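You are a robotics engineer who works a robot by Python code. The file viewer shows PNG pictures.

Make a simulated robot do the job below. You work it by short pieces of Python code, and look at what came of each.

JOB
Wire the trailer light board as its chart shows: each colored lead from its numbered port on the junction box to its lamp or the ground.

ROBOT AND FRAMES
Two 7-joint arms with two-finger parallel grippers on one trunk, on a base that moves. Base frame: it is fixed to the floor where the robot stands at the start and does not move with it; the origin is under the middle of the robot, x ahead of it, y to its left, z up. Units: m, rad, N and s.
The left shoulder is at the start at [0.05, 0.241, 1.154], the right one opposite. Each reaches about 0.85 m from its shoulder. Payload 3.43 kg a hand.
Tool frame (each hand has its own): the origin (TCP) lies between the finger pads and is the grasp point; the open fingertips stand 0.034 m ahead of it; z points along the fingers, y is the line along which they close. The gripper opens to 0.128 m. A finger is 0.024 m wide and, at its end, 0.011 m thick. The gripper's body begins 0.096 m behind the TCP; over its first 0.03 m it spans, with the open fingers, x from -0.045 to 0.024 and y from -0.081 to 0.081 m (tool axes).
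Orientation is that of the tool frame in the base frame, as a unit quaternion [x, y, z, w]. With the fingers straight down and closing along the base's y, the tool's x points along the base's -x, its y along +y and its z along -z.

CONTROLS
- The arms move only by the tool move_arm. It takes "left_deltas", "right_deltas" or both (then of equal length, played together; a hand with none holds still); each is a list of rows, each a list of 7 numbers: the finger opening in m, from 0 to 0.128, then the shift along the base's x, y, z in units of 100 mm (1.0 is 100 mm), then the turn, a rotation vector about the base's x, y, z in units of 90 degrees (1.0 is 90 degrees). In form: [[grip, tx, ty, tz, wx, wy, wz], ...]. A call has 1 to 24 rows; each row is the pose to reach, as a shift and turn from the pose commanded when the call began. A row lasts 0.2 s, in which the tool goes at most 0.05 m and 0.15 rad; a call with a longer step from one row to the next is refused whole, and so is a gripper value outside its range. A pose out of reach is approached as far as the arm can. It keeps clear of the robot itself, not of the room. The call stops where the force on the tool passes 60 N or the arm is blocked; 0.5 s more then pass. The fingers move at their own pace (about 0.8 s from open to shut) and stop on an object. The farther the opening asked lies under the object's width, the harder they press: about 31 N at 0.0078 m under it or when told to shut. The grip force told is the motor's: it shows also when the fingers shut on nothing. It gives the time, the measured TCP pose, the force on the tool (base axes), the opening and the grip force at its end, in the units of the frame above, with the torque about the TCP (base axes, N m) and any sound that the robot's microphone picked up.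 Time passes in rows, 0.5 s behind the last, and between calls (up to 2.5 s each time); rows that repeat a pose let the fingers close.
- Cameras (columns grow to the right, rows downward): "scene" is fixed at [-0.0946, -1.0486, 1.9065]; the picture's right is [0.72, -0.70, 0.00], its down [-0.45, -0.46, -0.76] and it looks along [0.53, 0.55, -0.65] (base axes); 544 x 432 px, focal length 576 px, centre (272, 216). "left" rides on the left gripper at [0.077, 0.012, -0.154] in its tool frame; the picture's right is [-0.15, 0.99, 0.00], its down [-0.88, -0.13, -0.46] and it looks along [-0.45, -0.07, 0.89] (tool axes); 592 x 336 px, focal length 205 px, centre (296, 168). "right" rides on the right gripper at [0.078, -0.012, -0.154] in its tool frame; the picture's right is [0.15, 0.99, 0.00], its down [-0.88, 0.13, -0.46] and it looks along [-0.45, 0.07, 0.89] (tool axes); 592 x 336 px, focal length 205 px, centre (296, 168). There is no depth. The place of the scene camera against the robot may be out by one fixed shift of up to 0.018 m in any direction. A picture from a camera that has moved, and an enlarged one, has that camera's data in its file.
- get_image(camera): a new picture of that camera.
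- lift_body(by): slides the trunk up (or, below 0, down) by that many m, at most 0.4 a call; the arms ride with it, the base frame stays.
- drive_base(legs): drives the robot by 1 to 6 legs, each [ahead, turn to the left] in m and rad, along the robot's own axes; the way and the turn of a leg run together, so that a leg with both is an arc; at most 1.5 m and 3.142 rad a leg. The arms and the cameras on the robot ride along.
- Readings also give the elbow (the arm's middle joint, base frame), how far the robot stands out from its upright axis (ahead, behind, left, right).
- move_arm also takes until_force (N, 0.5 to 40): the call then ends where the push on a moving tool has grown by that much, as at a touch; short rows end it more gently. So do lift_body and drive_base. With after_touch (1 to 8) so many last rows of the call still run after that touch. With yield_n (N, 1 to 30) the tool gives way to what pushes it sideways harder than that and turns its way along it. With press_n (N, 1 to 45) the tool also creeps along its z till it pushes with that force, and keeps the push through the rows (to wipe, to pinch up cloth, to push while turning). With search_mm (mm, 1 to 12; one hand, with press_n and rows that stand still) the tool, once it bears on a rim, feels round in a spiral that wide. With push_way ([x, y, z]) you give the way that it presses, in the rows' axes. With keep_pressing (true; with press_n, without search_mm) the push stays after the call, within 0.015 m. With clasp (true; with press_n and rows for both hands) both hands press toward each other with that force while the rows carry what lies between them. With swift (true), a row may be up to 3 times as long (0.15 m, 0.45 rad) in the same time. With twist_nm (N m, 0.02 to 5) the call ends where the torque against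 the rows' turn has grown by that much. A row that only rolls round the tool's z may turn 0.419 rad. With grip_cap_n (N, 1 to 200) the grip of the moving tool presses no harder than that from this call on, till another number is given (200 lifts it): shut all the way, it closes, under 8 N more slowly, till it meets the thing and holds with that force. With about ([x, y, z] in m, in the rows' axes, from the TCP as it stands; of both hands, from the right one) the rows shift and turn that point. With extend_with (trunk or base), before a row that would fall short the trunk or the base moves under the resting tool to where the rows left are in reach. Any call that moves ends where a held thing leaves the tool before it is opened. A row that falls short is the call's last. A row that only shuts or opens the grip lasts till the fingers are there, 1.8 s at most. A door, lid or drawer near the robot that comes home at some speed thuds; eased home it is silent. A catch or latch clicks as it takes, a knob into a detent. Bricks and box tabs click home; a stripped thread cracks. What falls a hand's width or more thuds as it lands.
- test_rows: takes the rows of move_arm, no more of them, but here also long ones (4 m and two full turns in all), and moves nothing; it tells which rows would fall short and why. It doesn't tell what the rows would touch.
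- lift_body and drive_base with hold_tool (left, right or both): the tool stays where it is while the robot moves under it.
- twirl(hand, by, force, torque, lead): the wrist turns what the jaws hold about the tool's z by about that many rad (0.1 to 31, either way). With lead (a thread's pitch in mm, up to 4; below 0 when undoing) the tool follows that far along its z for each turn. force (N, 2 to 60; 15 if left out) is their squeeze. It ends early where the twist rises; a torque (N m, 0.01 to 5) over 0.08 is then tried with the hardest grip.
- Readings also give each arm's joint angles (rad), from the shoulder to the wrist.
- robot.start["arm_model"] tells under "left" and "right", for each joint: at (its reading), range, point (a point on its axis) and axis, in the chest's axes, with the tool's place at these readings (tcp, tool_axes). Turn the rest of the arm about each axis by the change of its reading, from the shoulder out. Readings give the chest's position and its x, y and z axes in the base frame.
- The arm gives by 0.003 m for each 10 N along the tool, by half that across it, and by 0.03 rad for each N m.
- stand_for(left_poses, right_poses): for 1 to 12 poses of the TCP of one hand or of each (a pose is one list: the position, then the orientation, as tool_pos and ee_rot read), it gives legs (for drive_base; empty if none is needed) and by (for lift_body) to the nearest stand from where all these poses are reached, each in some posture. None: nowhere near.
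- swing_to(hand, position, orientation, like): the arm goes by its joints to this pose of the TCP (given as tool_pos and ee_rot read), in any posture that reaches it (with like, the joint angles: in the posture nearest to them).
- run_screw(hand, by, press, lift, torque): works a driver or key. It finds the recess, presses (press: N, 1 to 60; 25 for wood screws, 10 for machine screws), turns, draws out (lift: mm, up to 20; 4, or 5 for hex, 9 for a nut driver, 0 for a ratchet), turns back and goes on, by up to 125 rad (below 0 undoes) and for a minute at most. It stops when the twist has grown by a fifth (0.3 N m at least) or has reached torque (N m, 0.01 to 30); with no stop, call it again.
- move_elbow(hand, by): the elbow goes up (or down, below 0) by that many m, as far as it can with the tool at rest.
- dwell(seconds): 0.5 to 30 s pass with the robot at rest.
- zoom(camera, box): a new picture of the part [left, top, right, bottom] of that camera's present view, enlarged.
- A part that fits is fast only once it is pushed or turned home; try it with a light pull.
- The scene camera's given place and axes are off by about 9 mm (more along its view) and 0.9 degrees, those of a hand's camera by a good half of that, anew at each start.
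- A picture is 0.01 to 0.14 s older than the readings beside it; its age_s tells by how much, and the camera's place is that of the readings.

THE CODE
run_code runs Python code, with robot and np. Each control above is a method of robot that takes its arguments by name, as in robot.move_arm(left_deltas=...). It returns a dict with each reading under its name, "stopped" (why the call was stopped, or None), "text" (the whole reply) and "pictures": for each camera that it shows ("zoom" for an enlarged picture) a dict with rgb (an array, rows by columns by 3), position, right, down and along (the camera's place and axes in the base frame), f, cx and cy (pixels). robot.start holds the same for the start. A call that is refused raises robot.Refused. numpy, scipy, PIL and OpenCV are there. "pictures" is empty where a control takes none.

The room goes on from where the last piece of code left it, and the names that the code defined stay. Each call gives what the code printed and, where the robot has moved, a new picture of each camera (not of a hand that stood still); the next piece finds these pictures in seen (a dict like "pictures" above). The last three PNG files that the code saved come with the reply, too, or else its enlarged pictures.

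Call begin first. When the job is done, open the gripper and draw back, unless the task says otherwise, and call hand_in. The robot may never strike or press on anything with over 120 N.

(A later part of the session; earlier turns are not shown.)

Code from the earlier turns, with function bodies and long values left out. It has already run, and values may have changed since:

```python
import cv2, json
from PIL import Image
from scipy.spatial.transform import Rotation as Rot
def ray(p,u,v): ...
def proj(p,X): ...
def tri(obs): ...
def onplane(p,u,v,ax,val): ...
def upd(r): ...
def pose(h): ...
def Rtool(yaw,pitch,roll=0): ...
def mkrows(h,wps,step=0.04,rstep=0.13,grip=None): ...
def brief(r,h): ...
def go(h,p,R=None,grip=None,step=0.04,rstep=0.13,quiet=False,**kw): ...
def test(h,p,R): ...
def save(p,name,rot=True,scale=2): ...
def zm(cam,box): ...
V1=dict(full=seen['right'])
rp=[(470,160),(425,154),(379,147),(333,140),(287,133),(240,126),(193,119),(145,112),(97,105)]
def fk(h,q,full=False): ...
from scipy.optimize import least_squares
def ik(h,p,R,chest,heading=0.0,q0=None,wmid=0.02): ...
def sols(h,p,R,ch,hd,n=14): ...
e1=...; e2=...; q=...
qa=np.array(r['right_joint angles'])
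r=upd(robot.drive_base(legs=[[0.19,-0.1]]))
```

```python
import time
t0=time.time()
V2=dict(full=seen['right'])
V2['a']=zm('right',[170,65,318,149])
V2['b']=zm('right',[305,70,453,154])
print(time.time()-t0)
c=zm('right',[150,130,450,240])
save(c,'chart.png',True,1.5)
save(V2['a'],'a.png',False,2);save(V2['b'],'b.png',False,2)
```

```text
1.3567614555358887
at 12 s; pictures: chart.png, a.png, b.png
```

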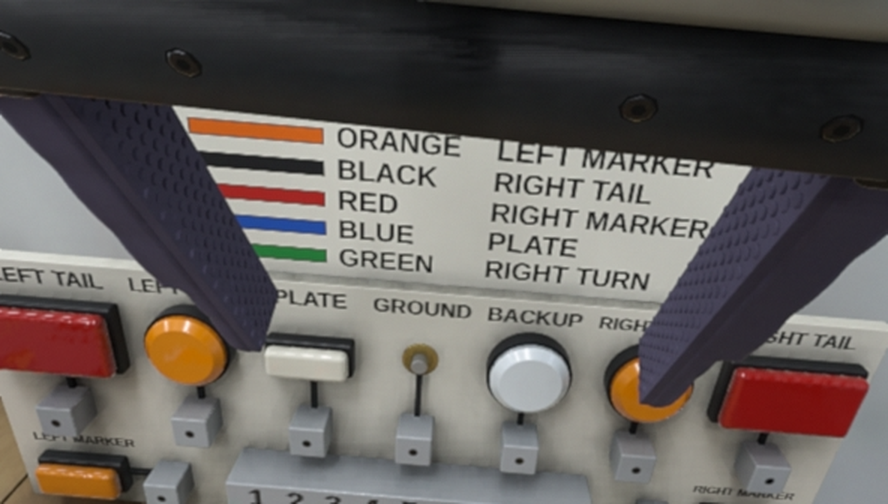

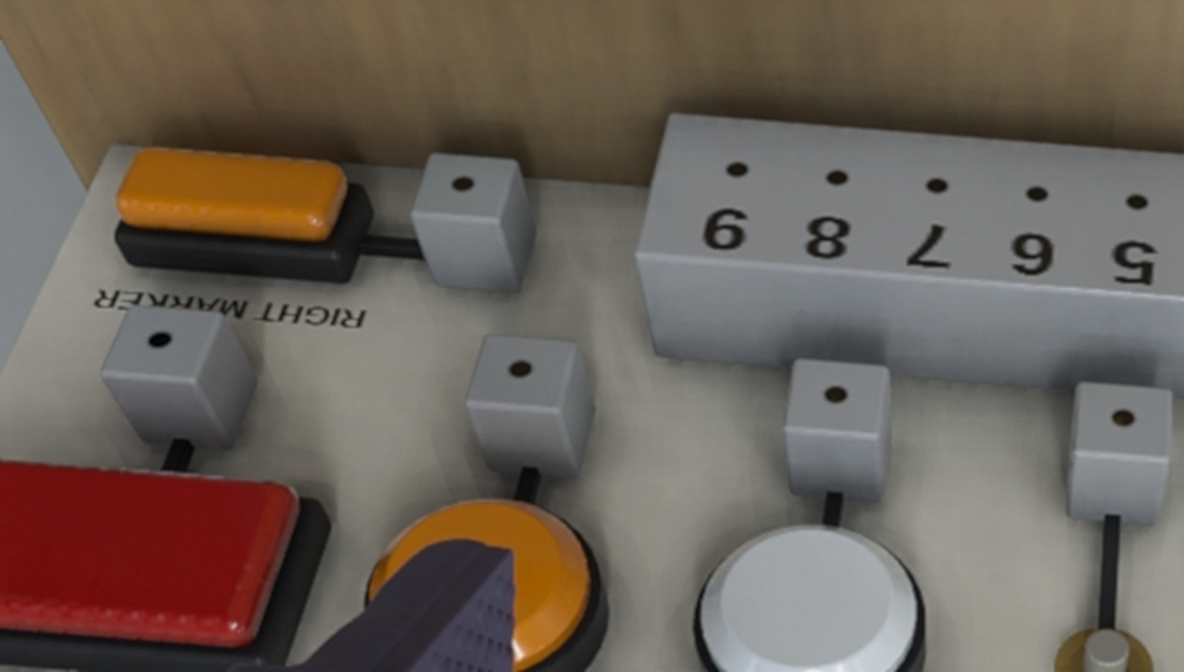

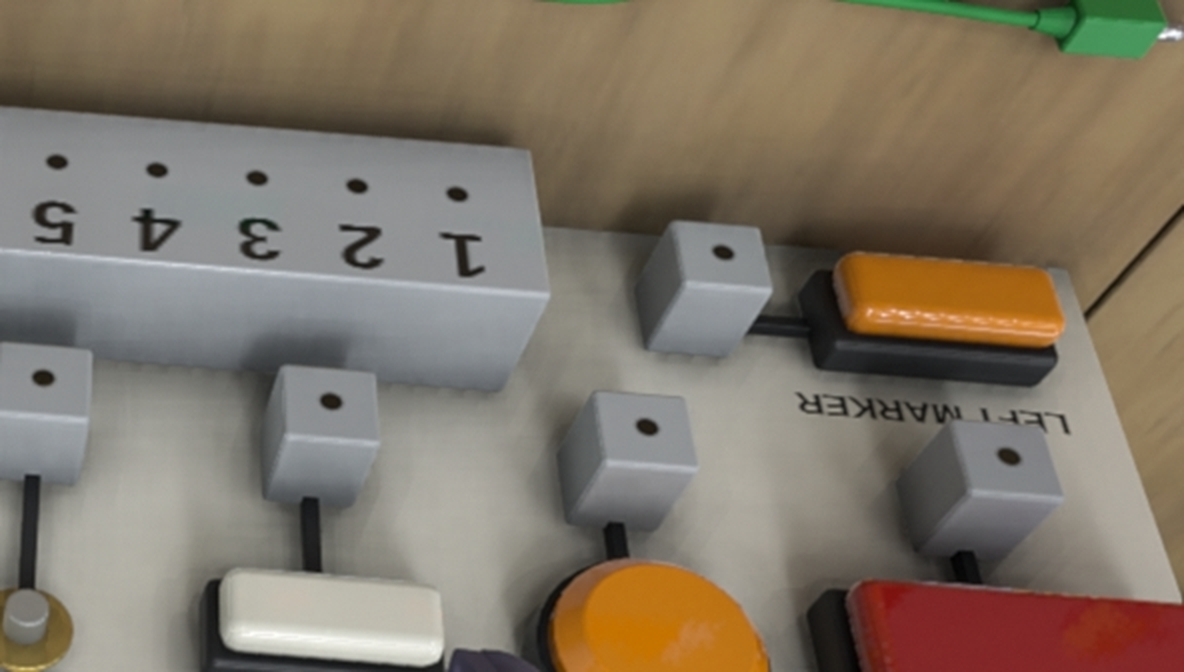

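```python
from scipy import ndimage as ndi
lab={'p9':('a',737,169),'p8':('a',837,177),'p7':('a',937,185),'p6':('a',1037,193),'p5':('a',1137,201),
'RM':('a',462,183),'RTAIL':('a',160,339),'RTURN':('a',520,369),'BACKUP':('a',836,394),'GROUND':('a',1123,417),
'p4':('b',157,170),'p3':('b',257,178),'p2':('b',357,186),'p1':('b',457,194),'LM':('b',723,252),'PLATE':('b',331,401),'LTURN':('b',647,426),'LTAIL':('b',1009,456)}
v1={'p%d'%(i+1):(V1['a'],*rp[i]) for i in range(9)}
v1.update(BACKUP=(V1['a'],140,229),GROUND=(V1['a'],273,247),PLATE=(V1['a'],402,265),LTURN=(V1['a'],540,283),RM=(V1['b'],158,89),RTAIL=(V1['b'],85,131),LM=(V1['b'],471,135),LTAIL=(V1['b'],523,194))
H={}
for k,(t,u,v) in lab.items():
    if k in v1:
        H[k],res=tri([(V2[t],u/2,v/2),v1[k]]); print(k,H[k],res)
H['RTURN']=(H['BACKUP']+H['RTAIL'])/2
H['RTURN']=onplane(V2['a'],260,184.5,2,H['RTURN'][2]); print(H['RTURN'])
def findhole(p,uv,rad,srch):
    # rad: expected radius in px ; returns centroid in the pixel frame where pixel centres are at +0.5
    g=np.asarray(p['rgb']).astype(float).mean(2)
    Hh,W=g.shape; u,v=uv; m=int(srch+3*rad+2)
    if not(rad*2<u<W-rad*2 and rad*2<v<Hh-rad*2): return None
    x0,x1,y0,y1=max(0,int(u)-m),min(W,int(u)+m+1),max(0,int(v)-m),min(Hh,int(v)+m+1)
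    s=g[y0:y1,x0:x1]
    dog=ndi.gaussian_filter(s,rad*1.6)-ndi.gaussian_filter(s,rad*0.6)
    yy,xx=np.mgrid[y0:y1,x0:x1]+0.5
    dog[np.hypot(xx-u,yy-v)>srch]=-1e9
    i=np.unravel_index(np.argmax(dog),dog.shape); cu,cv=xx[i],yy[i]
    for it in range(3):
        d=np.hypot(xx-cu,yy-cv); ring=s[(d>rad*1.5)&(d<rad*2.0)]
        bg=np.median(ring); core=np.median(s[d<max(1,rad*0.4)])
        if bg-core<20 or np.percentile(ring,5)<core+0.6*(bg-core): return None
        w=np.clip(((bg-s)/(bg-core)-0.3)/0.4,0,1)*(d<rad*1.5)
        cu,cv=(w*xx).sum()/w.sum(),(w*yy).sum()/w.sum()
    return cu,cv,w.sum()
for k in H:
    for t in 'ab':
        p=V2[t]; d=np.linalg.norm(H[k]-p['position']); rad=0.0027*p['f']/d
        print(k,t,findhole(p,proj(p,H[k]),rad,rad*1.5),np.round(rad,1)) if 0<proj(p,H[k])[0]<592 else None
```

```text
p9 [ 0.8492 -0.4768  0.8454] [array([1.3, 0.2]), array([-1.2, -0.2])]
p8 [ 0.8525 -0.4477  0.8453] [array([1.3, 0.1]), array([-1.1, -0.2])]
p7 [ 0.8558 -0.4184  0.8451] [array([1.5, 0.1]), array([-1.3, -0.3])]
p6 [ 0.859  -0.3892  0.8451] [array([1.4, 0.1]), array([-1.3, -0.3])]
p5 [ 0.8621 -0.36    0.8451] [array([1.6, 0.1]), array([-1.4, -0.3])]
RM [ 0.8498 -0.5608  0.8494] [array([0.3, 0. ]), array([-0.1, -0.1])]
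RTAIL [ 0.8455 -0.6306  0.9167] [array([0.7, 0. ]), array([-0.3, -0.1])]
BACKUP [ 0.8644 -0.4405  0.9181] [array([0.9, 0.1]), array([-0.8, -0.2])]
GROUND [ 0.8733 -0.3608  0.9177] [array([1.6, 0.1]), array([-1.4, -0.3])]
p4 [ 0.8658 -0.331   0.845 ] [array([1.4, 0.1]), array([-1.3, -0.3])]
p3 [ 0.8687 -0.3019  0.8452] [array([1.5, 0.1]), array([-1.4, -0.3])]
p2 [ 0.8716 -0.2728  0.8454] [array([1.9, 0.1]), array([-1.7, -0.4])]
p1 [ 0.8756 -0.2437  0.8445] [array([1.9, 0.1]), array([-1.7, -0.4])]
LM [ 0.8942 -0.164   0.8485] [array([1.9, 0.1]), array([-0.8, -0.2])]
PLATE [ 0.8822 -0.2813  0.9176] [array([1.9, 0.2]), array([-1.7, -0.4])]
LTURN [ 0.8926 -0.194   0.9164] [array([2.3, 0.2]), array([-1.9, -0.6])]
LTAIL [ 0.8968 -0.0993  0.9221] [array([2.4, 0.2]), array([-1. , -0.3])]
[ 0.8559 -0.5294  0.9174]
p9 a (np.float64(368.6701403175234), np.float64(84.83167572322404), np.float64(57.490212071778146)) 4.2
p8 a (np.float64(418.6262974807833), np.float64(88.90610447175), np.float64(57.866883116883116)) 4.3
p7 a (np.float64(468.60231068658044), np.float64(92.91252795185379), np.float64(57.67993630573248)) 4.3
p6 a (np.float64(518.584886071043), np.float64(97.04049115424016), np.float64(57.88301282051282)) 4.3
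p5 a (np.float64(568.5775189431283), np.float64(101.05146333906087), np.float64(57.81921824104234)) 4.3
p5 b (np.float64(28.58395217117684), np.float64(81.05003146633103), np.float64(58.41911764705881)) 4.3
RM a (np.float64(231.50712837409705), np.float64(92.00942529463946), np.float64(57.80952380952381)) 4.0
RTAIL a (np.float64(79.97908745247149), np.float64(169.98379774133136), np.float64(65.75)) 4.1
BACKUP a (np.float64(417.9682748488059), np.float64(197.37287160738492), np.float64(70.12859424920127)) 4.7
GROUND a (np.float64(561.7194157887773), np.float64(209.02684299251464), np.float64(70.19668820678514)) 4.7
GROUND b (np.float64(21.71998050182154), np.float64(189.02319770126738), np.float64(69.90315638450502)) 4.7
p4 b (np.float64(78.56578947368423), np.float64(85.12982291254453), np.float64(58.259365994236305)) 4.3
p3 b (np.float64(128.60786561658855), np.float64(89.14024025520887), np.float64(57.982658959537574)) 4.3
p2 b (np.float64(178.62869714006354), np.float64(93.15008555365436), np.float64(56.81944444444445)) 4.2
p1 b (np.float64(228.68146909451252), np.float64(97.2163631859284), np.float64(57.336647727272734)) 4.2
LM b (np.float64(361.7107833686781), np.float64(126.3607415975837), np.float64(57.71884272997032)) 4.0
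PLATE b (np.float64(165.5791285290705), np.float64(200.8212324352198), np.float64(70.77554744525548)) 4.6
LTURN b (np.float64(323.6257955449483), np.float64(213.58983691328564), np.float64(71.01694915254237)) 4.4
LTAIL b (np.float64(504.5460746577994), np.float64(228.3298904502699), np.float64(73.66946308724832)) 4.1
RTURN a (np.float64(260.2551235297139), np.float64(184.61338538188915), np.float64(70.53985507246377)) 4.5
at 12 s; pictures: none, as the robot has not moved
```

```python
def campose(p):
    M=np.array([p['right'],p['down'],p['along']]).T
    U,_,Vt=np.linalg.svd(M); return np.array(p['position'],float),U@Vt
VIEWS=[]
def survey(r,names=None,w=148,h=84,cam='right',projf=None):
    projf=projf or proj
    full=r['pictures'][cam] if cam in r['pictures'] else robot.get_image(camera=cam)['pictures'][cam]
    todo={k:projf(full,H[k]) for k in (names or H)}
    todo={k:v for k,v in todo.items() if 8<v[0]<584 and 8<v[1]<200}
    obs={}
    while todo:
        k0=min(todo,key=lambda k:todo[k][0]); u0=todo[k0][0]-12
        near=[k for k in todo if todo[k][0]<u0+w-10 and abs(todo[k][1]-todo[k0][1])<h-30]
        vs=[todo[k][1] for k in near]; vc=(max(vs)+min(vs))/2
        x0=int(np.clip(u0,0,592-w)); y0=int(np.clip(vc-h/2,0,336-h))
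        p=zm(cam,[x0,y0,x0+w,y0+h])
        for k in list(todo):
            uv=projf(p,H[k])
            if k==k0 or (25<uv[0]<567 and 25<uv[1]<311):
                del todo[k]
                rad=0.0027*p['f']/((H[k]-p['position'])@p['along'])
                f=findhole(p,uv,rad,rad*2.2)
                if f and 0.5<f[2]/(np.pi*rad*rad)<1.8: obs[k]=((f[0]-p['cx'])/p['f'],(f[1]-p['cy'])/p['f'],f[2]/p['f']**2)
    return dict(cam=campose(full),obs=obs,tool=(np.array(r[cam+'_tool_pos']),Rot.from_quat(r[cam+'_ee_rot'])),q=r[cam+'_joint angles'])
VIEWS.append(survey(r)); print(len(VIEWS[-1]['obs']))
for p,a in [((0.74,-0.35,0.98),(-6,35,0)),((0.76,-0.20,0.98),(-6,35,0)),((0.74,-0.33,0.98),(25,40,0)),((0.74,-0.35,0.98),(-40,40,0)),((0.72,-0.52,0.98),(-6,35,0))]:
    r=go('right',p,Rtool(*a)); VIEWS.append(survey(r)); print(len(VIEWS[-1]['obs']),r['right_joint angles'],r['right_elbow'])
```

```text
18
t 13.8 right pos [0.7402, -0.3497, 0.9798] F [0.0, 0.4, 0.4] w 0.1278 gf 0.0 stop None
17 [1.461, 1.005, -1.368, 1.852, 1.079, -1.288, 0.887] [0.3754, -0.5249, 1.1361]
t 15.0 right pos [0.7596, -0.1995, 0.9822] F [-0.4, -0.5, 0.2] w 0.1278 gf 0.1 stop None
13 [1.501, 0.599, -1.407, 1.78, 0.976, -1.463, 1.169] [0.4673, -0.4374, 1.1352]
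t 17.1 right pos [0.7396, -0.3307, 0.9782] F [0.3, 0.1, 0.2] w 0.1278 gf 0.0 stop None
14 [1.417, 1.122, -1.342, 1.792, 1.436, -0.977, 0.152] [0.3383, -0.5393, 1.1292]
t 19.4 right pos [0.7402, -0.3503, 0.9793] F [0.3, 0.4, -1.3] w 0.1278 gf 0.2 stop None
16 [1.454, 0.775, -1.391, 1.815, 0.808, -1.696, 1.543] [0.4285, -0.478, 1.1249]
t 20.8 right pos [0.7183, -0.5195, 0.9804] F [0.3, 0.1, -0.5] w 0.1278 gf 0.1 stop None
14 [1.421, 1.292, -1.316, 1.63, 1.328, -1.108, 0.37] [0.2921, -0.5543, 1.1416]
at 21 s; pictures: scene, right, 060_zoom.png, 061_zoom.png, 062_zoom.png
```

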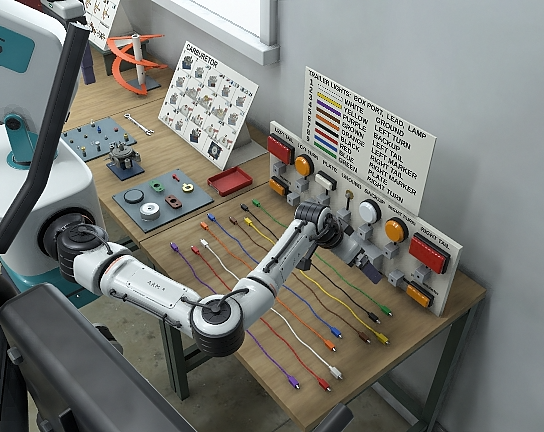

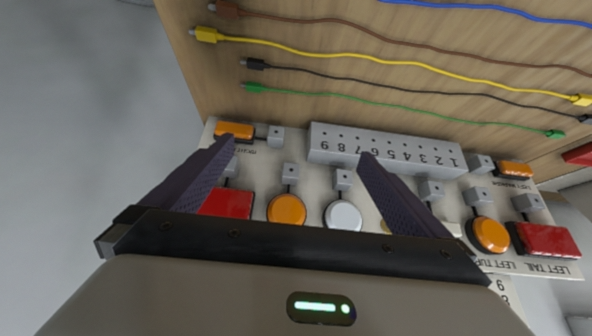

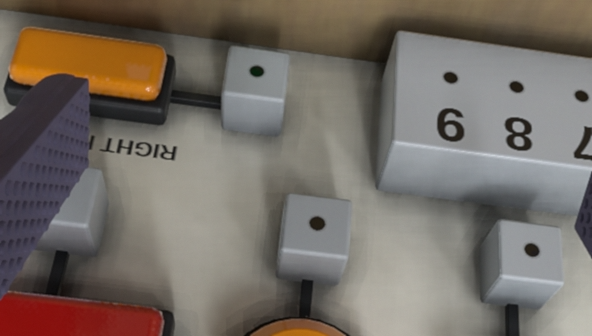

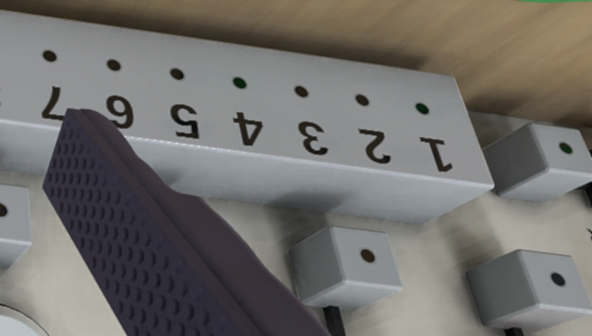

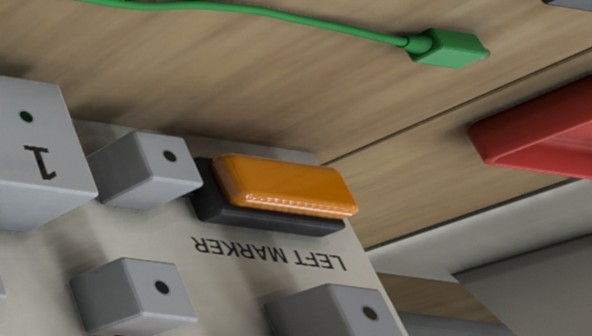

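```python
for p,a in [((0.76,-0.37,0.96),(-6,55,0)),((0.76,-0.35,0.98),(-6,15,0)),((0.75,-0.35,0.98),(-6,35,22)),((0.75,-0.35,0.98),(-6,35,-22)),((0.79,-0.35,0.92),(-6,35,0)),((0.66,-0.35,0.93),(-6,40,0))]:
    r=go('right',p,Rtool(*a)); VIEWS.append(survey(r)); print(len(VIEWS[-1]['obs']),r['right_joint angles'],r['right_elbow'])
names=list(H)
def bundle(VIEWS,sp=0.0005,sr=0.002):
    n=len(VIEWS)
    def f(x):
        he=x[:6]; X=x[6:6+54].reshape(18,3); dv=x[60:].reshape(n,6); out=[]
        Rh=Rot.from_rotvec(he[3:]).as_matrix()
        for V,d in zip(VIEWS,dv):
            o,M=V['cam']; tp=V['tool'][0]
            o=o+M@he[:3]; M=M@Rh
            Rd=Rot.from_rotvec(d[3:]).as_matrix(); o=tp+Rd@(o-tp)+d[:3]; M=Rd@M
            for k,ob in V['obs'].items():
                c=M.T@(X[names.index(k)]-o); out+=[(c[0]/c[2]-ob[0])/0.0003,(c[1]/c[2]-ob[1])/0.0003]
        return np.r_[out,(dv[:,:3]/sp).ravel(),(dv[:,3:]/sr).ravel(),he[:3]/0.005,he[3:]/0.01]
    x0=np.r_[np.zeros(6),np.array([H[k] for k in names]).ravel(),np.zeros(6*n)]
    s=least_squares(f,x0,loss='soft_l1',x_scale=0.001)
    return s
s=bundle(VIEWS)
nob=sum(len(V['obs']) for V in VIEWS)
print('rms',np.sqrt(np.mean(s.fun[:2*nob]**2)),np.abs(s.fun[:2*nob]).max())
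print('he',s.x[:6]); print(s.x[60:].reshape(-1,6)*1000)
C=np.linalg.inv(s.jac.T@s.jac); print(np.sqrt(np.diag(C))[:12])
for k,X in zip(names,s.x[6:60].reshape(18,3)): print(k,X)
```

```text
t 22.2 right pos [0.761, -0.3694, 0.9609] F [0.4, -1.3, -1.0] w 0.1278 gf 0.0 stop None
16 [1.283, 1.117, -1.4, 1.976, 0.581, -0.991, 1.141] [0.335, -0.5368, 1.1083]
t 23.9 right pos [0.7603, -0.3496, 0.9792] F [-0.5, -0.5, 0.3] w 0.1278 gf 0.0 stop None
11 [1.546, 0.754, -1.346, 1.386, 1.365, -1.555, 0.613] [0.4331, -0.478, 1.1483]
t 25.3 right pos [0.7506, -0.3507, 0.9802] F [0.1, -0.1, 0.2] w 0.1278 gf 0.0 stop None
14 [1.299, 1.108, -1.206, 1.749, 1.375, -1.011, 0.763] [0.3401, -0.5372, 1.1187]
t 27.9 right pos [0.749, -0.3496, 0.9798] F [0.2, 0.3, -0.4] w 0.1278 gf 0.1 stop None
14 [1.501, 0.813, -1.473, 1.819, 0.829, -1.567, 0.871] [0.4185, -0.4873, 1.1431]
t 29.0 right pos [0.7908, -0.3505, 0.9196] F [-0.3, -0.3, 0.2] w 0.1278 gf 0.1 stop None
13 [1.326, 0.871, -1.361, 1.616, 0.988, -1.152, 0.813] [0.4023, -0.5003, 1.1092]
t 30.2 right pos [0.6595, -0.3491, 0.9329] F [0.4, 1.0, 0.9] w 0.1278 gf 0.0 stop None
8 [1.204, 1.241, -1.328, 2.229, 0.796, -1.194, 1.107] [0.2989, -0.5505, 1.1202]
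rms 0.12485498878148166 0.45192792789800856
he [-0.0045 -0.0014 -0.0081  0.0026  0.0091  0.0053]
[[-0.1395  0.0353 -0.7703  0.4682 -0.0431 -0.6219]
 [ 0.0905 -0.4936  0.3465  0.6044 -0.4961 -0.1031]
 [-0.0736  0.1523 -0.2589 -0.9168  0.3796 -0.3567]
 [ 1.4425  1.1183 -0.9817  0.3265 -0.0949  1.8187]
 [ 0.7193  0.2631  0.6219  1.8358  1.5768  4.5805]
 [-0.5177 -0.3288 -0.1586  2.022  -0.0774 -8.9468]
 [-1.2181  1.4964  0.1803  0.307  -1.3833  0.4759]
 [ 0.8903 -0.0369  0.3022  0.9271 -0.0381 -0.2318]
 [-0.9573  0.3323  0.4641 -1.3196  0.8799 -0.6498]
 [-0.0701 -0.2136  0.0397 -0.7562 -0.5765  0.9625]
 [-0.1215 -0.5452 -1.39   -2.4631  1.0483 -0.6695]
 [ 0.2918 -0.6376  0.2649 -0.2139 -0.7122  0.6453]]
[0.0011 0.0011 0.001  0.002  0.0021 0.0019 0.001  0.0011 0.0011 0.001  0.0011 0.0011]
p9 [ 0.8471 -0.4784  0.838 ]
p8 [ 0.8506 -0.4487  0.838 ]
p7 [ 0.8539 -0.419   0.838 ]
p6 [ 0.8573 -0.3893  0.838 ]
p5 [ 0.8606 -0.3595  0.8379]
RM [ 0.8495 -0.564   0.84  ]
RTAIL [ 0.8417 -0.6335  0.9118]
BACKUP [ 0.8633 -0.4422  0.9118]
GROUND [ 0.8725 -0.3609  0.9118]
p4 [ 0.864  -0.3298  0.8379]
p3 [ 0.8674 -0.3     0.8379]
p2 [ 0.8707 -0.2703  0.8379]
p1 [ 0.8741 -0.2406  0.8379]
LM [ 0.8956 -0.1576  0.8399]
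PLATE [ 0.8819 -0.2796  0.9117]
LTURN [ 0.892  -0.1903  0.9117]
LTAIL [ 0.9036 -0.0882  0.9117]
RTURN [ 0.8532 -0.5313  0.9118]
at 30 s; pictures: scene, right, 090_zoom.png, 093_zoom.png, 094_zoom.png
```

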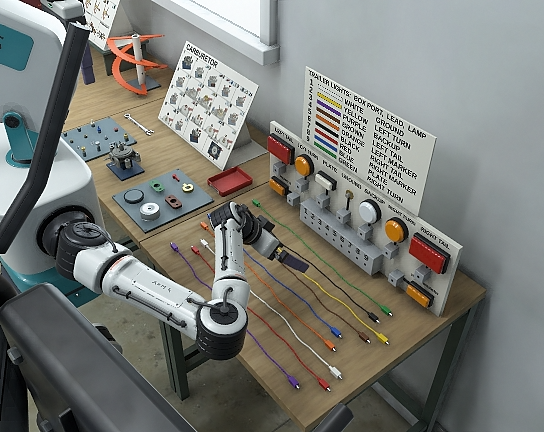

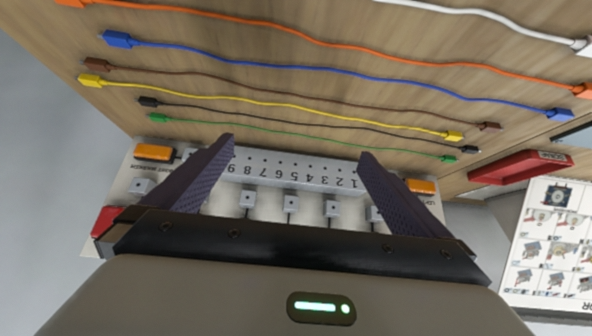

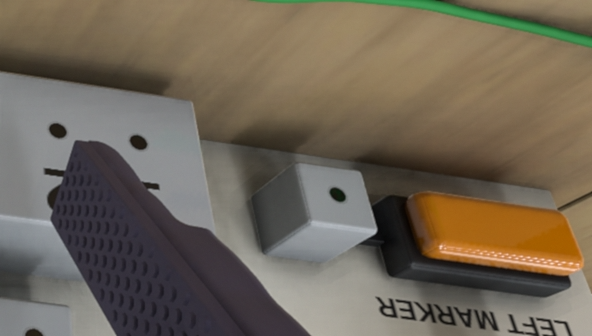

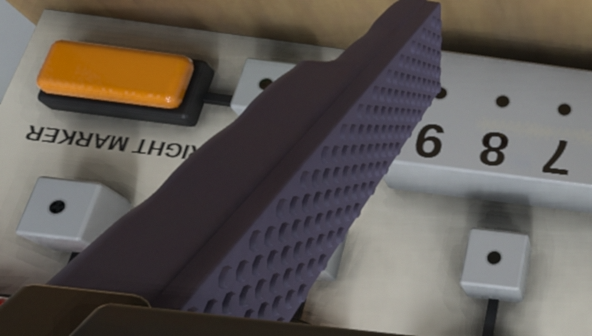

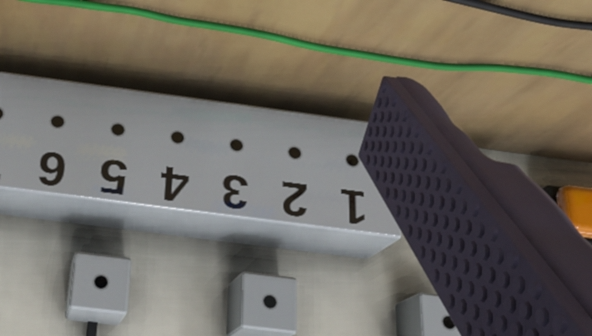

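```python
HE=s.x[:6].copy()
Xs=s.x[6:60].reshape(18,3); H={k:X.copy() for k,X in zip(names,Xs)}
ey=H['LTAIL']-H['RTAIL']; ey[2]=0; ey/=np.linalg.norm(ey); ez=np.array([0,0,1.]); ex=np.cross(ey,ez)
BY=np.degrees(np.arctan2(ex[1],ex[0])); O=H['p5'].copy(); BM=np.array([ex,ey,ez]).T
def toB(X): return (np.asarray(X)-O)@BM
def frB(b): return O+np.asarray(b)@BM.T
print(BY)
for k in H: print(k,toB(H[k])*1000)
def cor(p):
    o,M=campose(p); o=o+M@HE[:3]; M=M@Rot.from_rotvec(HE[3:]).as_matrix()
    q=dict(p); q.update(position=o,right=M[:,0],down=M[:,1],along=M[:,2]); return q
# nominal camera in tool frame
tc=[];
for V in VIEWS:
    tp,R=V['tool']; o,M=V['cam']; tc.append(np.r_[R.inv().apply(o-tp),Rot.from_matrix(R.inv().as_matrix()@M).as_rotvec()])
tc=np.array(tc); print(tc.mean(0),tc.std(0))
NOM_o=tc.mean(0)[:3]; NOM_M=Rot.from_rotvec(tc.mean(0)[3:]).as_matrix()
CAM_o=NOM_o+NOM_M@HE[:3]; CAM_M=NOM_M@Rot.from_rotvec(HE[3:]).as_matrix(); print(CAM_o,CAM_M)
r=go('right',[0.70,-0.25,1.0],Rtool(BY,30))
r=go('right',[0.70,-0.08,0.96],Rtool(BY+90,25)); r=upd(robot.dwell(seconds=0.7)); print(r['right_joint angles'],r['right_elbow'])
L1=cor(robot.get_image(camera='right')['pictures']['right'])
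```

```text
-6.4725475236747565
p9 [  -0.0123 -119.6891    0.0475]
p8 [  0.0403 -89.7802   0.0148]
p7 [ -0.0231 -59.8487   0.0294]
p6 [  0.0238 -29.926    0.017 ]
p5 [0. 0. 0.]
RM [  11.9663 -204.4645    2.031 ]
RTAIL [  12.0991 -274.3128   73.848 ]
BACKUP [ 12.0021 -81.7985  73.8238]
GROUND [11.9191 -0.005  73.836 ]
p4 [ 0.0046 29.9242  0.0036]
p3 [-0.006  59.8599 -0.0197]
p2 [-0.0249 89.7884 -0.0317]
p1 [ -0.0291 119.727   -0.0293]
LM [ 11.9995 204.5728   1.9246]
PLATE [12.0911 81.8174 73.7685]
LTURN [ 12.0948 171.7001  73.7229]
LTAIL [ 12.0991 274.4777  73.723 ]
RTURN [  12.0003 -171.5415   73.8608]
[ 0.0771 -0.0116 -0.1547 -0.3908 -0.3364  1.3956] [0.001  0.0005 0.001  0.0018 0.0013 0.0011]
[ 0.0814 -0.0168 -0.1613] [[ 0.1456 -0.8822 -0.4477]
 [ 0.9893  0.1247  0.0759]
 [-0.0111 -0.454   0.891 ]]
t 31.4 right pos [0.7009, -0.25, 0.9986] F [1.1, -0.6, -0.1] w 0.1278 gf 0.0 stop None
t 34.5 right pos [0.6992, -0.0826, 0.9592] F [-0.1, 0.1, 0.3] w 0.1278 gf 0.1 stop None
[1.395, 0.443, -1.269, 1.477, 1.621, -1.405, -0.569] [0.4865, -0.3961, 1.1147]
at 35 s; pictures: scene, right
```

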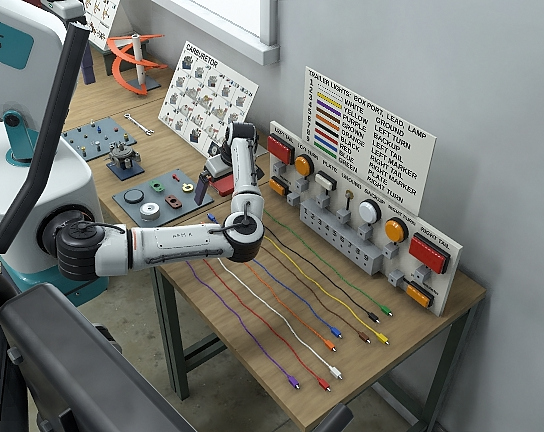

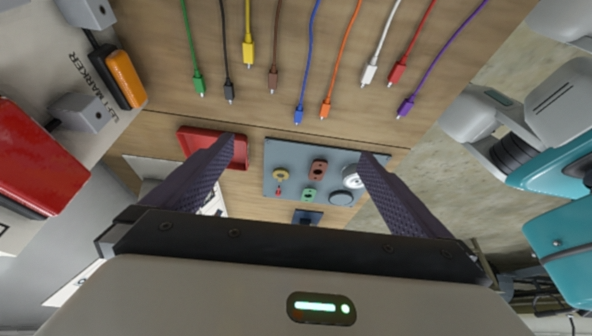

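```python
HB={'p%d'%i:np.array([0,0.03*(5-i),0]) for i in range(1,10)}
for k,v in dict(RM=(12,-205,2),LM=(12,205,2),RTAIL=(12,-275,74),RTURN=(12,-172,74),BACKUP=(12,-82,74),GROUND=(12,0,74),PLATE=(12,82,74),LTURN=(12,172,74),LTAIL=(12,275,74)).items(): HB[k]=np.array(v)/1000
def bundle2(VIEWS,sp=0.0007,sr=0.002):
    n=len(VIEWS)
    def f(x):
        he=x[:6]; Rb=Rot.from_euler('z',x[9]).as_matrix(); dv=x[10:].reshape(n,6); out=[]
        Rh=Rot.from_rotvec(he[3:]).as_matrix()
        for V,d in zip(VIEWS,dv):
            o,M=V['cam']; tp=V['tool'][0]
            o=o+M@he[:3]; M=M@Rh
            Rd=Rot.from_rotvec(d[3:]).as_matrix(); o=tp+Rd@(o-tp)+d[:3]; M=Rd@M
            for k,ob in V['obs'].items():
                c=M.T@(x[6:9]+Rb@HB[k]-o); out+=[(c[0]/c[2]-ob[0])/0.0002,(c[1]/c[2]-ob[1])/0.0002]
        return np.r_[out,(dv[:,:3]/sp).ravel(),(dv[:,3:]/sr).ravel(),he[:3]/0.006,he[3:]/0.01]
    return least_squares(f,np.r_[HE,O,np.radians(BY),np.zeros(6*n)],loss='soft_l1',x_scale=0.001)
s2=bundle2(VIEWS); print(np.sqrt(np.mean(s2.fun[:2*nob]**2)),s2.x[:10]); print(np.sqrt(np.diag(np.linalg.inv(s2.jac.T@s2.jac)))[:10])
HE=s2.x[:6].copy(); O=s2.x[6:9].copy(); BY=np.degrees(s2.x[9]); BM=Rot.from_euler('z',s2.x[9]).as_matrix(); ex,ey,ez=BM.T
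H={k:frB(HB[k]) for k in HB}
CAM_o=NOM_o+NOM_M@HE[:3]; CAM_M=NOM_M@Rot.from_rotvec(HE[3:]).as_matrix()
def zat(X,half=50,cam='right',full=None):
    full=full or cor(robot.get_image(camera=cam)['pictures'][cam])
    u,v=proj(full,X); w=2*half; h=w*336/592
    x0=np.clip(u-half,0,592-w); y0=np.clip(v-h/2,0,336-h)
    return cor(zm(cam,[x0,y0,x0+w,y0+h]))
for nm,uv in dict(green=(199,82),black=(229,91),yellow=(249,53),brown=(273,80),blue=(298,114),orange=(325,110),white=(369,74),red=(397,73),purple=(406,107)).items():
    X=onplane(L1,*uv,2,0.81); print(nm,X,toB(X))
Y=onplane(L1,249,53,2,0.81)
G1=zat(Y)
r=go('right',[Y[0]-0.06,Y[1],0.87],Rtool(BY+60,35)); r=upd(robot.dwell(seconds=0.7))
G2=zat(Y)
save(G1,'a.png',False,2);save(G2,'b.png',False,2)
```

```text
0.19684335032034597 [-0.0045 -0.0013 -0.0086  0.002   0.0091  0.0052  0.8611 -0.3595  0.8379 -0.1126]
[0.0013 0.0013 0.0011 0.0008 0.0022 0.0012 0.0011 0.0013 0.0014 0.0024]
green [ 0.8444 -0.0726  0.81  ] [-0.0488  0.2833 -0.0279]
black [ 0.8053 -0.0615  0.81  ] [-0.0889  0.2899 -0.0279]
yellow [ 0.7688 -0.1143  0.81  ] [-0.1192  0.2333 -0.0279]
brown [ 0.7415 -0.0817  0.81  ] [-0.15    0.2627 -0.0279]
blue [ 0.7061 -0.0291  0.81  ] [-0.1911  0.311  -0.0279]
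orange [ 0.666  -0.0392  0.81  ] [-0.2298  0.2964 -0.0279]
white [ 0.6182 -0.0971  0.81  ] [-0.2708  0.2335 -0.0279]
red [ 0.5842 -0.1004  0.81  ] [-0.3043  0.2264 -0.0279]
purple [ 0.5514 -0.0525  0.81  ] [-0.3423  0.2703 -0.0279]
t 36.6 right pos [0.7083, -0.1145, 0.8702] F [0.6, 0.2, 0.1] w 0.1278 gf 0.0 stop None
at 37 s; pictures: scene, right, a.png, b.png
```

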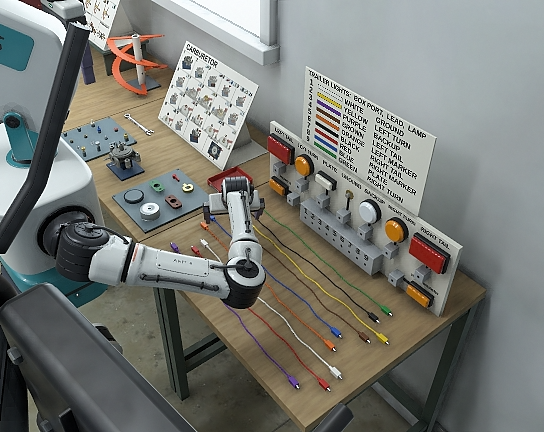

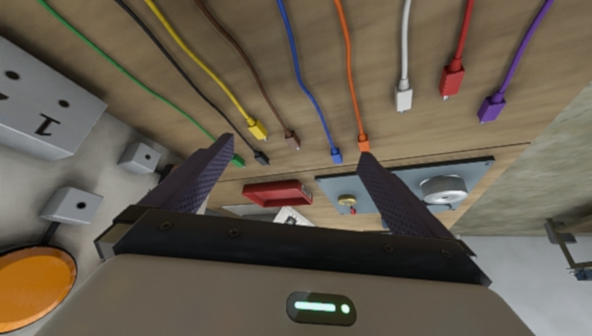

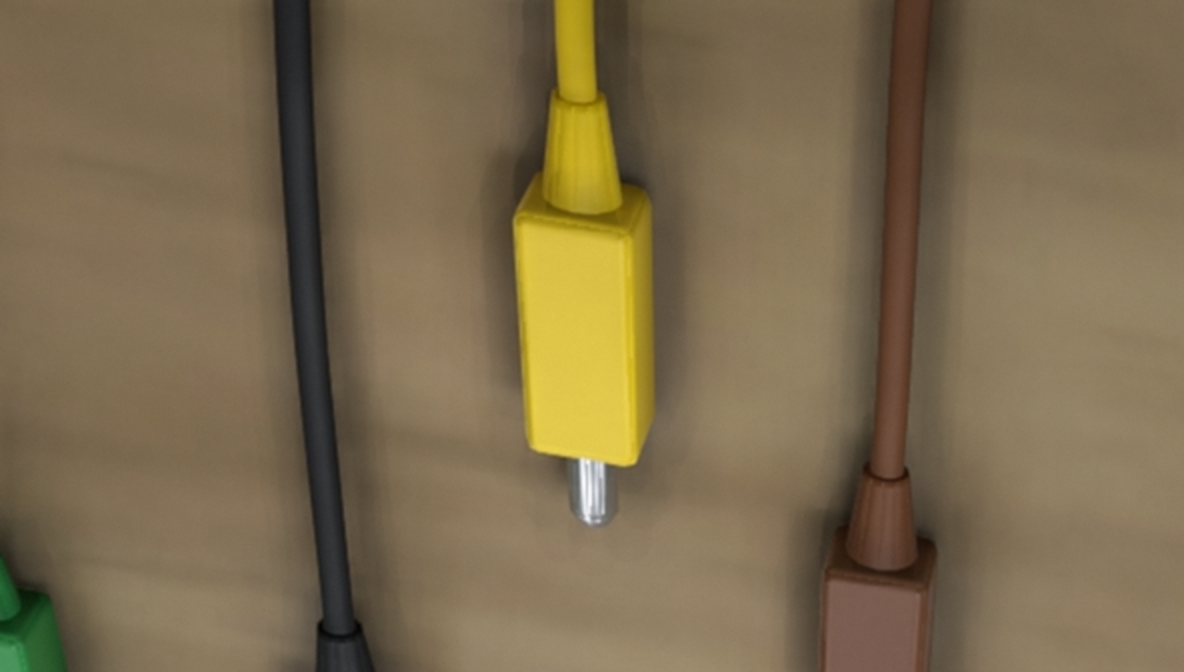

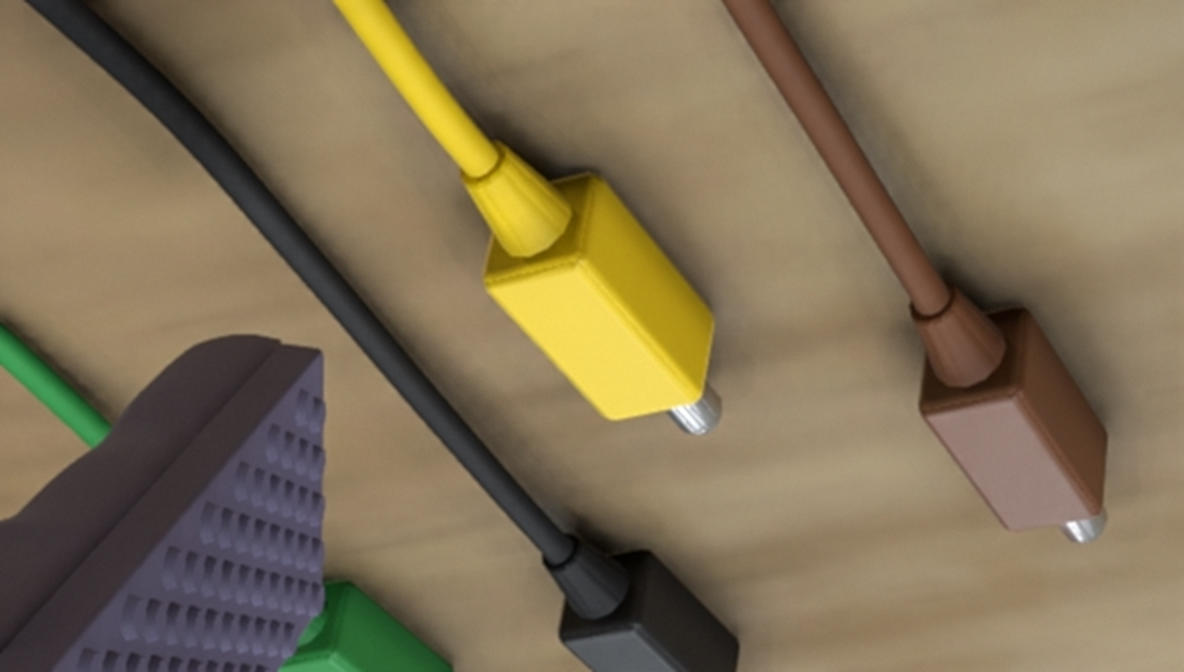

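```python
c1=dict(trl=(514,216),trr=(632,230),tfl=(528,453),tfr=(638,466),brr=(651,188),bfr=(656,426),pin=(595,524),boot=(578,96))
c2=dict(trl=(484,285),trr=(583,260),tfl=(609,421),tfr=(702,399),brr=(596,171),bfr=(715,320),pin=(706,428),boot=(481,161))
CC={}
for k in c1:
    X,res=tri([(G1,c1[k][0]/2,c1[k][1]/2),(G2,c2[k][0]/2,c2[k][1]/2)]); CC[k]=X; print(k,toB(X)*1000,X[2],res)
# finger corners
fa=zm('right',[185,115,285,171]); fb=zm('right',[320,135,420,191])
def toolcam(p):
    q=dict(p); q.update(position=CAM_o,right=CAM_M[:,0],down=CAM_M[:,1],along=CAM_M[:,2]); return q
def draw(p,pts,name,lines=(),scale=2,col=(255,0,0),rot=False):
    im=cv2.resize(np.asarray(p['rgb']).astype(np.uint8),None,fx=scale,fy=scale,interpolation=cv2.INTER_CUBIC)
    for X in pts:
        u,v=proj(p,X)*scale-0.5; cv2.drawMarker(im,(int(round(u)),int(round(v))),col,cv2.MARKER_CROSS,12,1)
    for a,b in lines:
        A_,B_=proj(p,a)*scale-0.5,proj(p,b)*scale-0.5
        cv2.line(im,tuple(int(round(x*16)) for x in A_),tuple(int(round(x*16)) for x in B_),col,1,cv2.LINE_AA,4)
    if rot: im=im[::-1,::-1]
    if name: Image.fromarray(im).save(name)
    return im
for p,sg,n in ((fa,-1,'a.png'),(fb,1,'b.png')):
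    w=0.0639*sg
    draw(toolcam(p),[(0.012,w,0.034),(-0.012,w,0.034),(0.012,w+sg*0.011,0.034)],n,[((0.012,w,0.034),(0.012,w,-0.03)),((-0.012,w,0.034),(-0.012,w,-0.03))])
```

```text
trl [-111.8627  223.9907  -28.8982] 0.8090149863860594 [array([1.6, 2.4]), array([-2.3, -1.1])]
trr [-123.7205  223.1372  -28.3134] 0.8095997813010005 [array([1.7, 2.5]), array([-2.6, -1.2])]
tfl [-111.6985  247.3647  -29.1503] 0.8087628474130534 [array([0.9, 1.2]), array([-1.2, -0.6])]
tfr [-123.4957  246.5106  -28.7583] 0.8091548805426155 [array([0.7, 0.9]), array([-1. , -0.5])]
brr [-123.4306  223.1007  -39.1927] 0.7987204907757556 [array([0.7, 1.1]), array([-1.1, -0.6])]
bfr [-123.4054  246.8282  -39.098 ] 0.7988152110332628 [array([0.1, 0.1]), array([-0.1, -0. ])]
pin [-117.7795  255.9827  -33.0177] 0.8048955421185892 [array([0.9, 1.2]), array([-1.3, -0.6])]
boot [-117.3612  214.0837  -34.3604] 0.8035528411310312 [array([0.8, 1.2]), array([-1.2, -0.6])]
at 37 s; pictures: a.png, b.png
```

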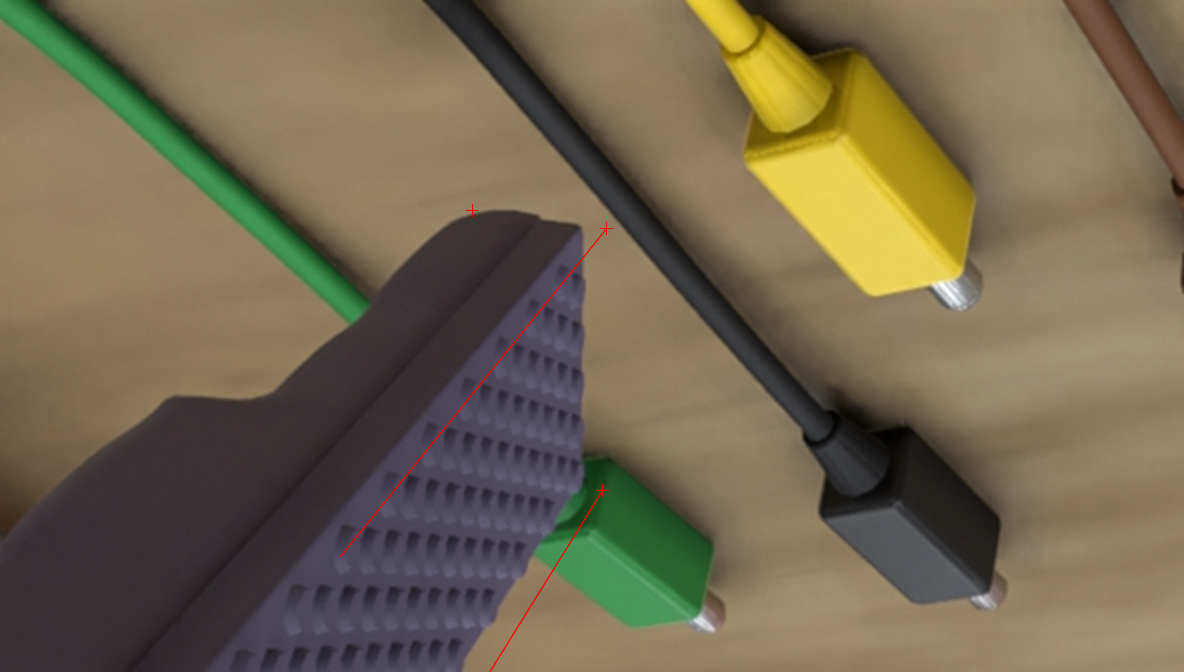

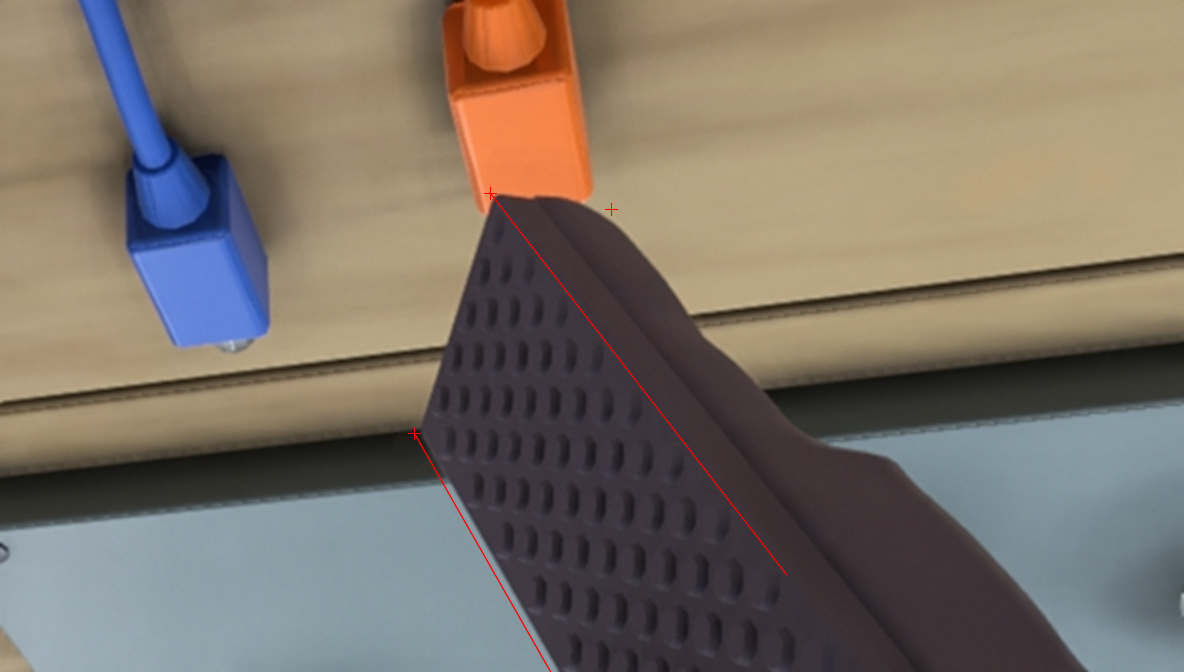

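```python
ZT=0.7985
r=go('right',[0.76,-0.11,0.90],Rtool(BY+90,25),grip=0.022); r=upd(robot.dwell(seconds=0.7)); brief(r,'right')
F=robot.get_image(camera='right')['pictures']['right']
save(F,'a.png',False,2)
T=toolcam(F)
for uv in ((105,258),(490,283),(140,210),(455,238)):
    print(onplane(T,*uv,0,0.024),onplane(T,*uv,2,-0.096))
save(zm('right',[240,120,350,182]),'b.png',False,2)
save(zm('scene',[170,100,300,230]),'c.png',False,2)
```

```text
t 39.3 right pos [0.7616, -0.1096, 0.9002] F [-1.1, 0.7, 0.0] w 0.0224 gf 0.1 stop None
t 40.0 right pos [0.7616, -0.1095, 0.9002] F [0.2, 0.3, -0.4] w 0.0224 gf 0.0 stop None
[ 0.024  -0.0636 -0.1203] [-0.0096 -0.091  -0.096 ]
[ 0.024   0.0605 -0.1172] [-0.0033  0.0971 -0.096 ]
[ 0.024  -0.0674 -0.0992] [ 0.0211 -0.07   -0.096 ]
[ 0.024   0.0632 -0.0961] [ 0.0239  0.0634 -0.096 ]
at 40 s; pictures: scene, right, a.png, b.png, c.png
```

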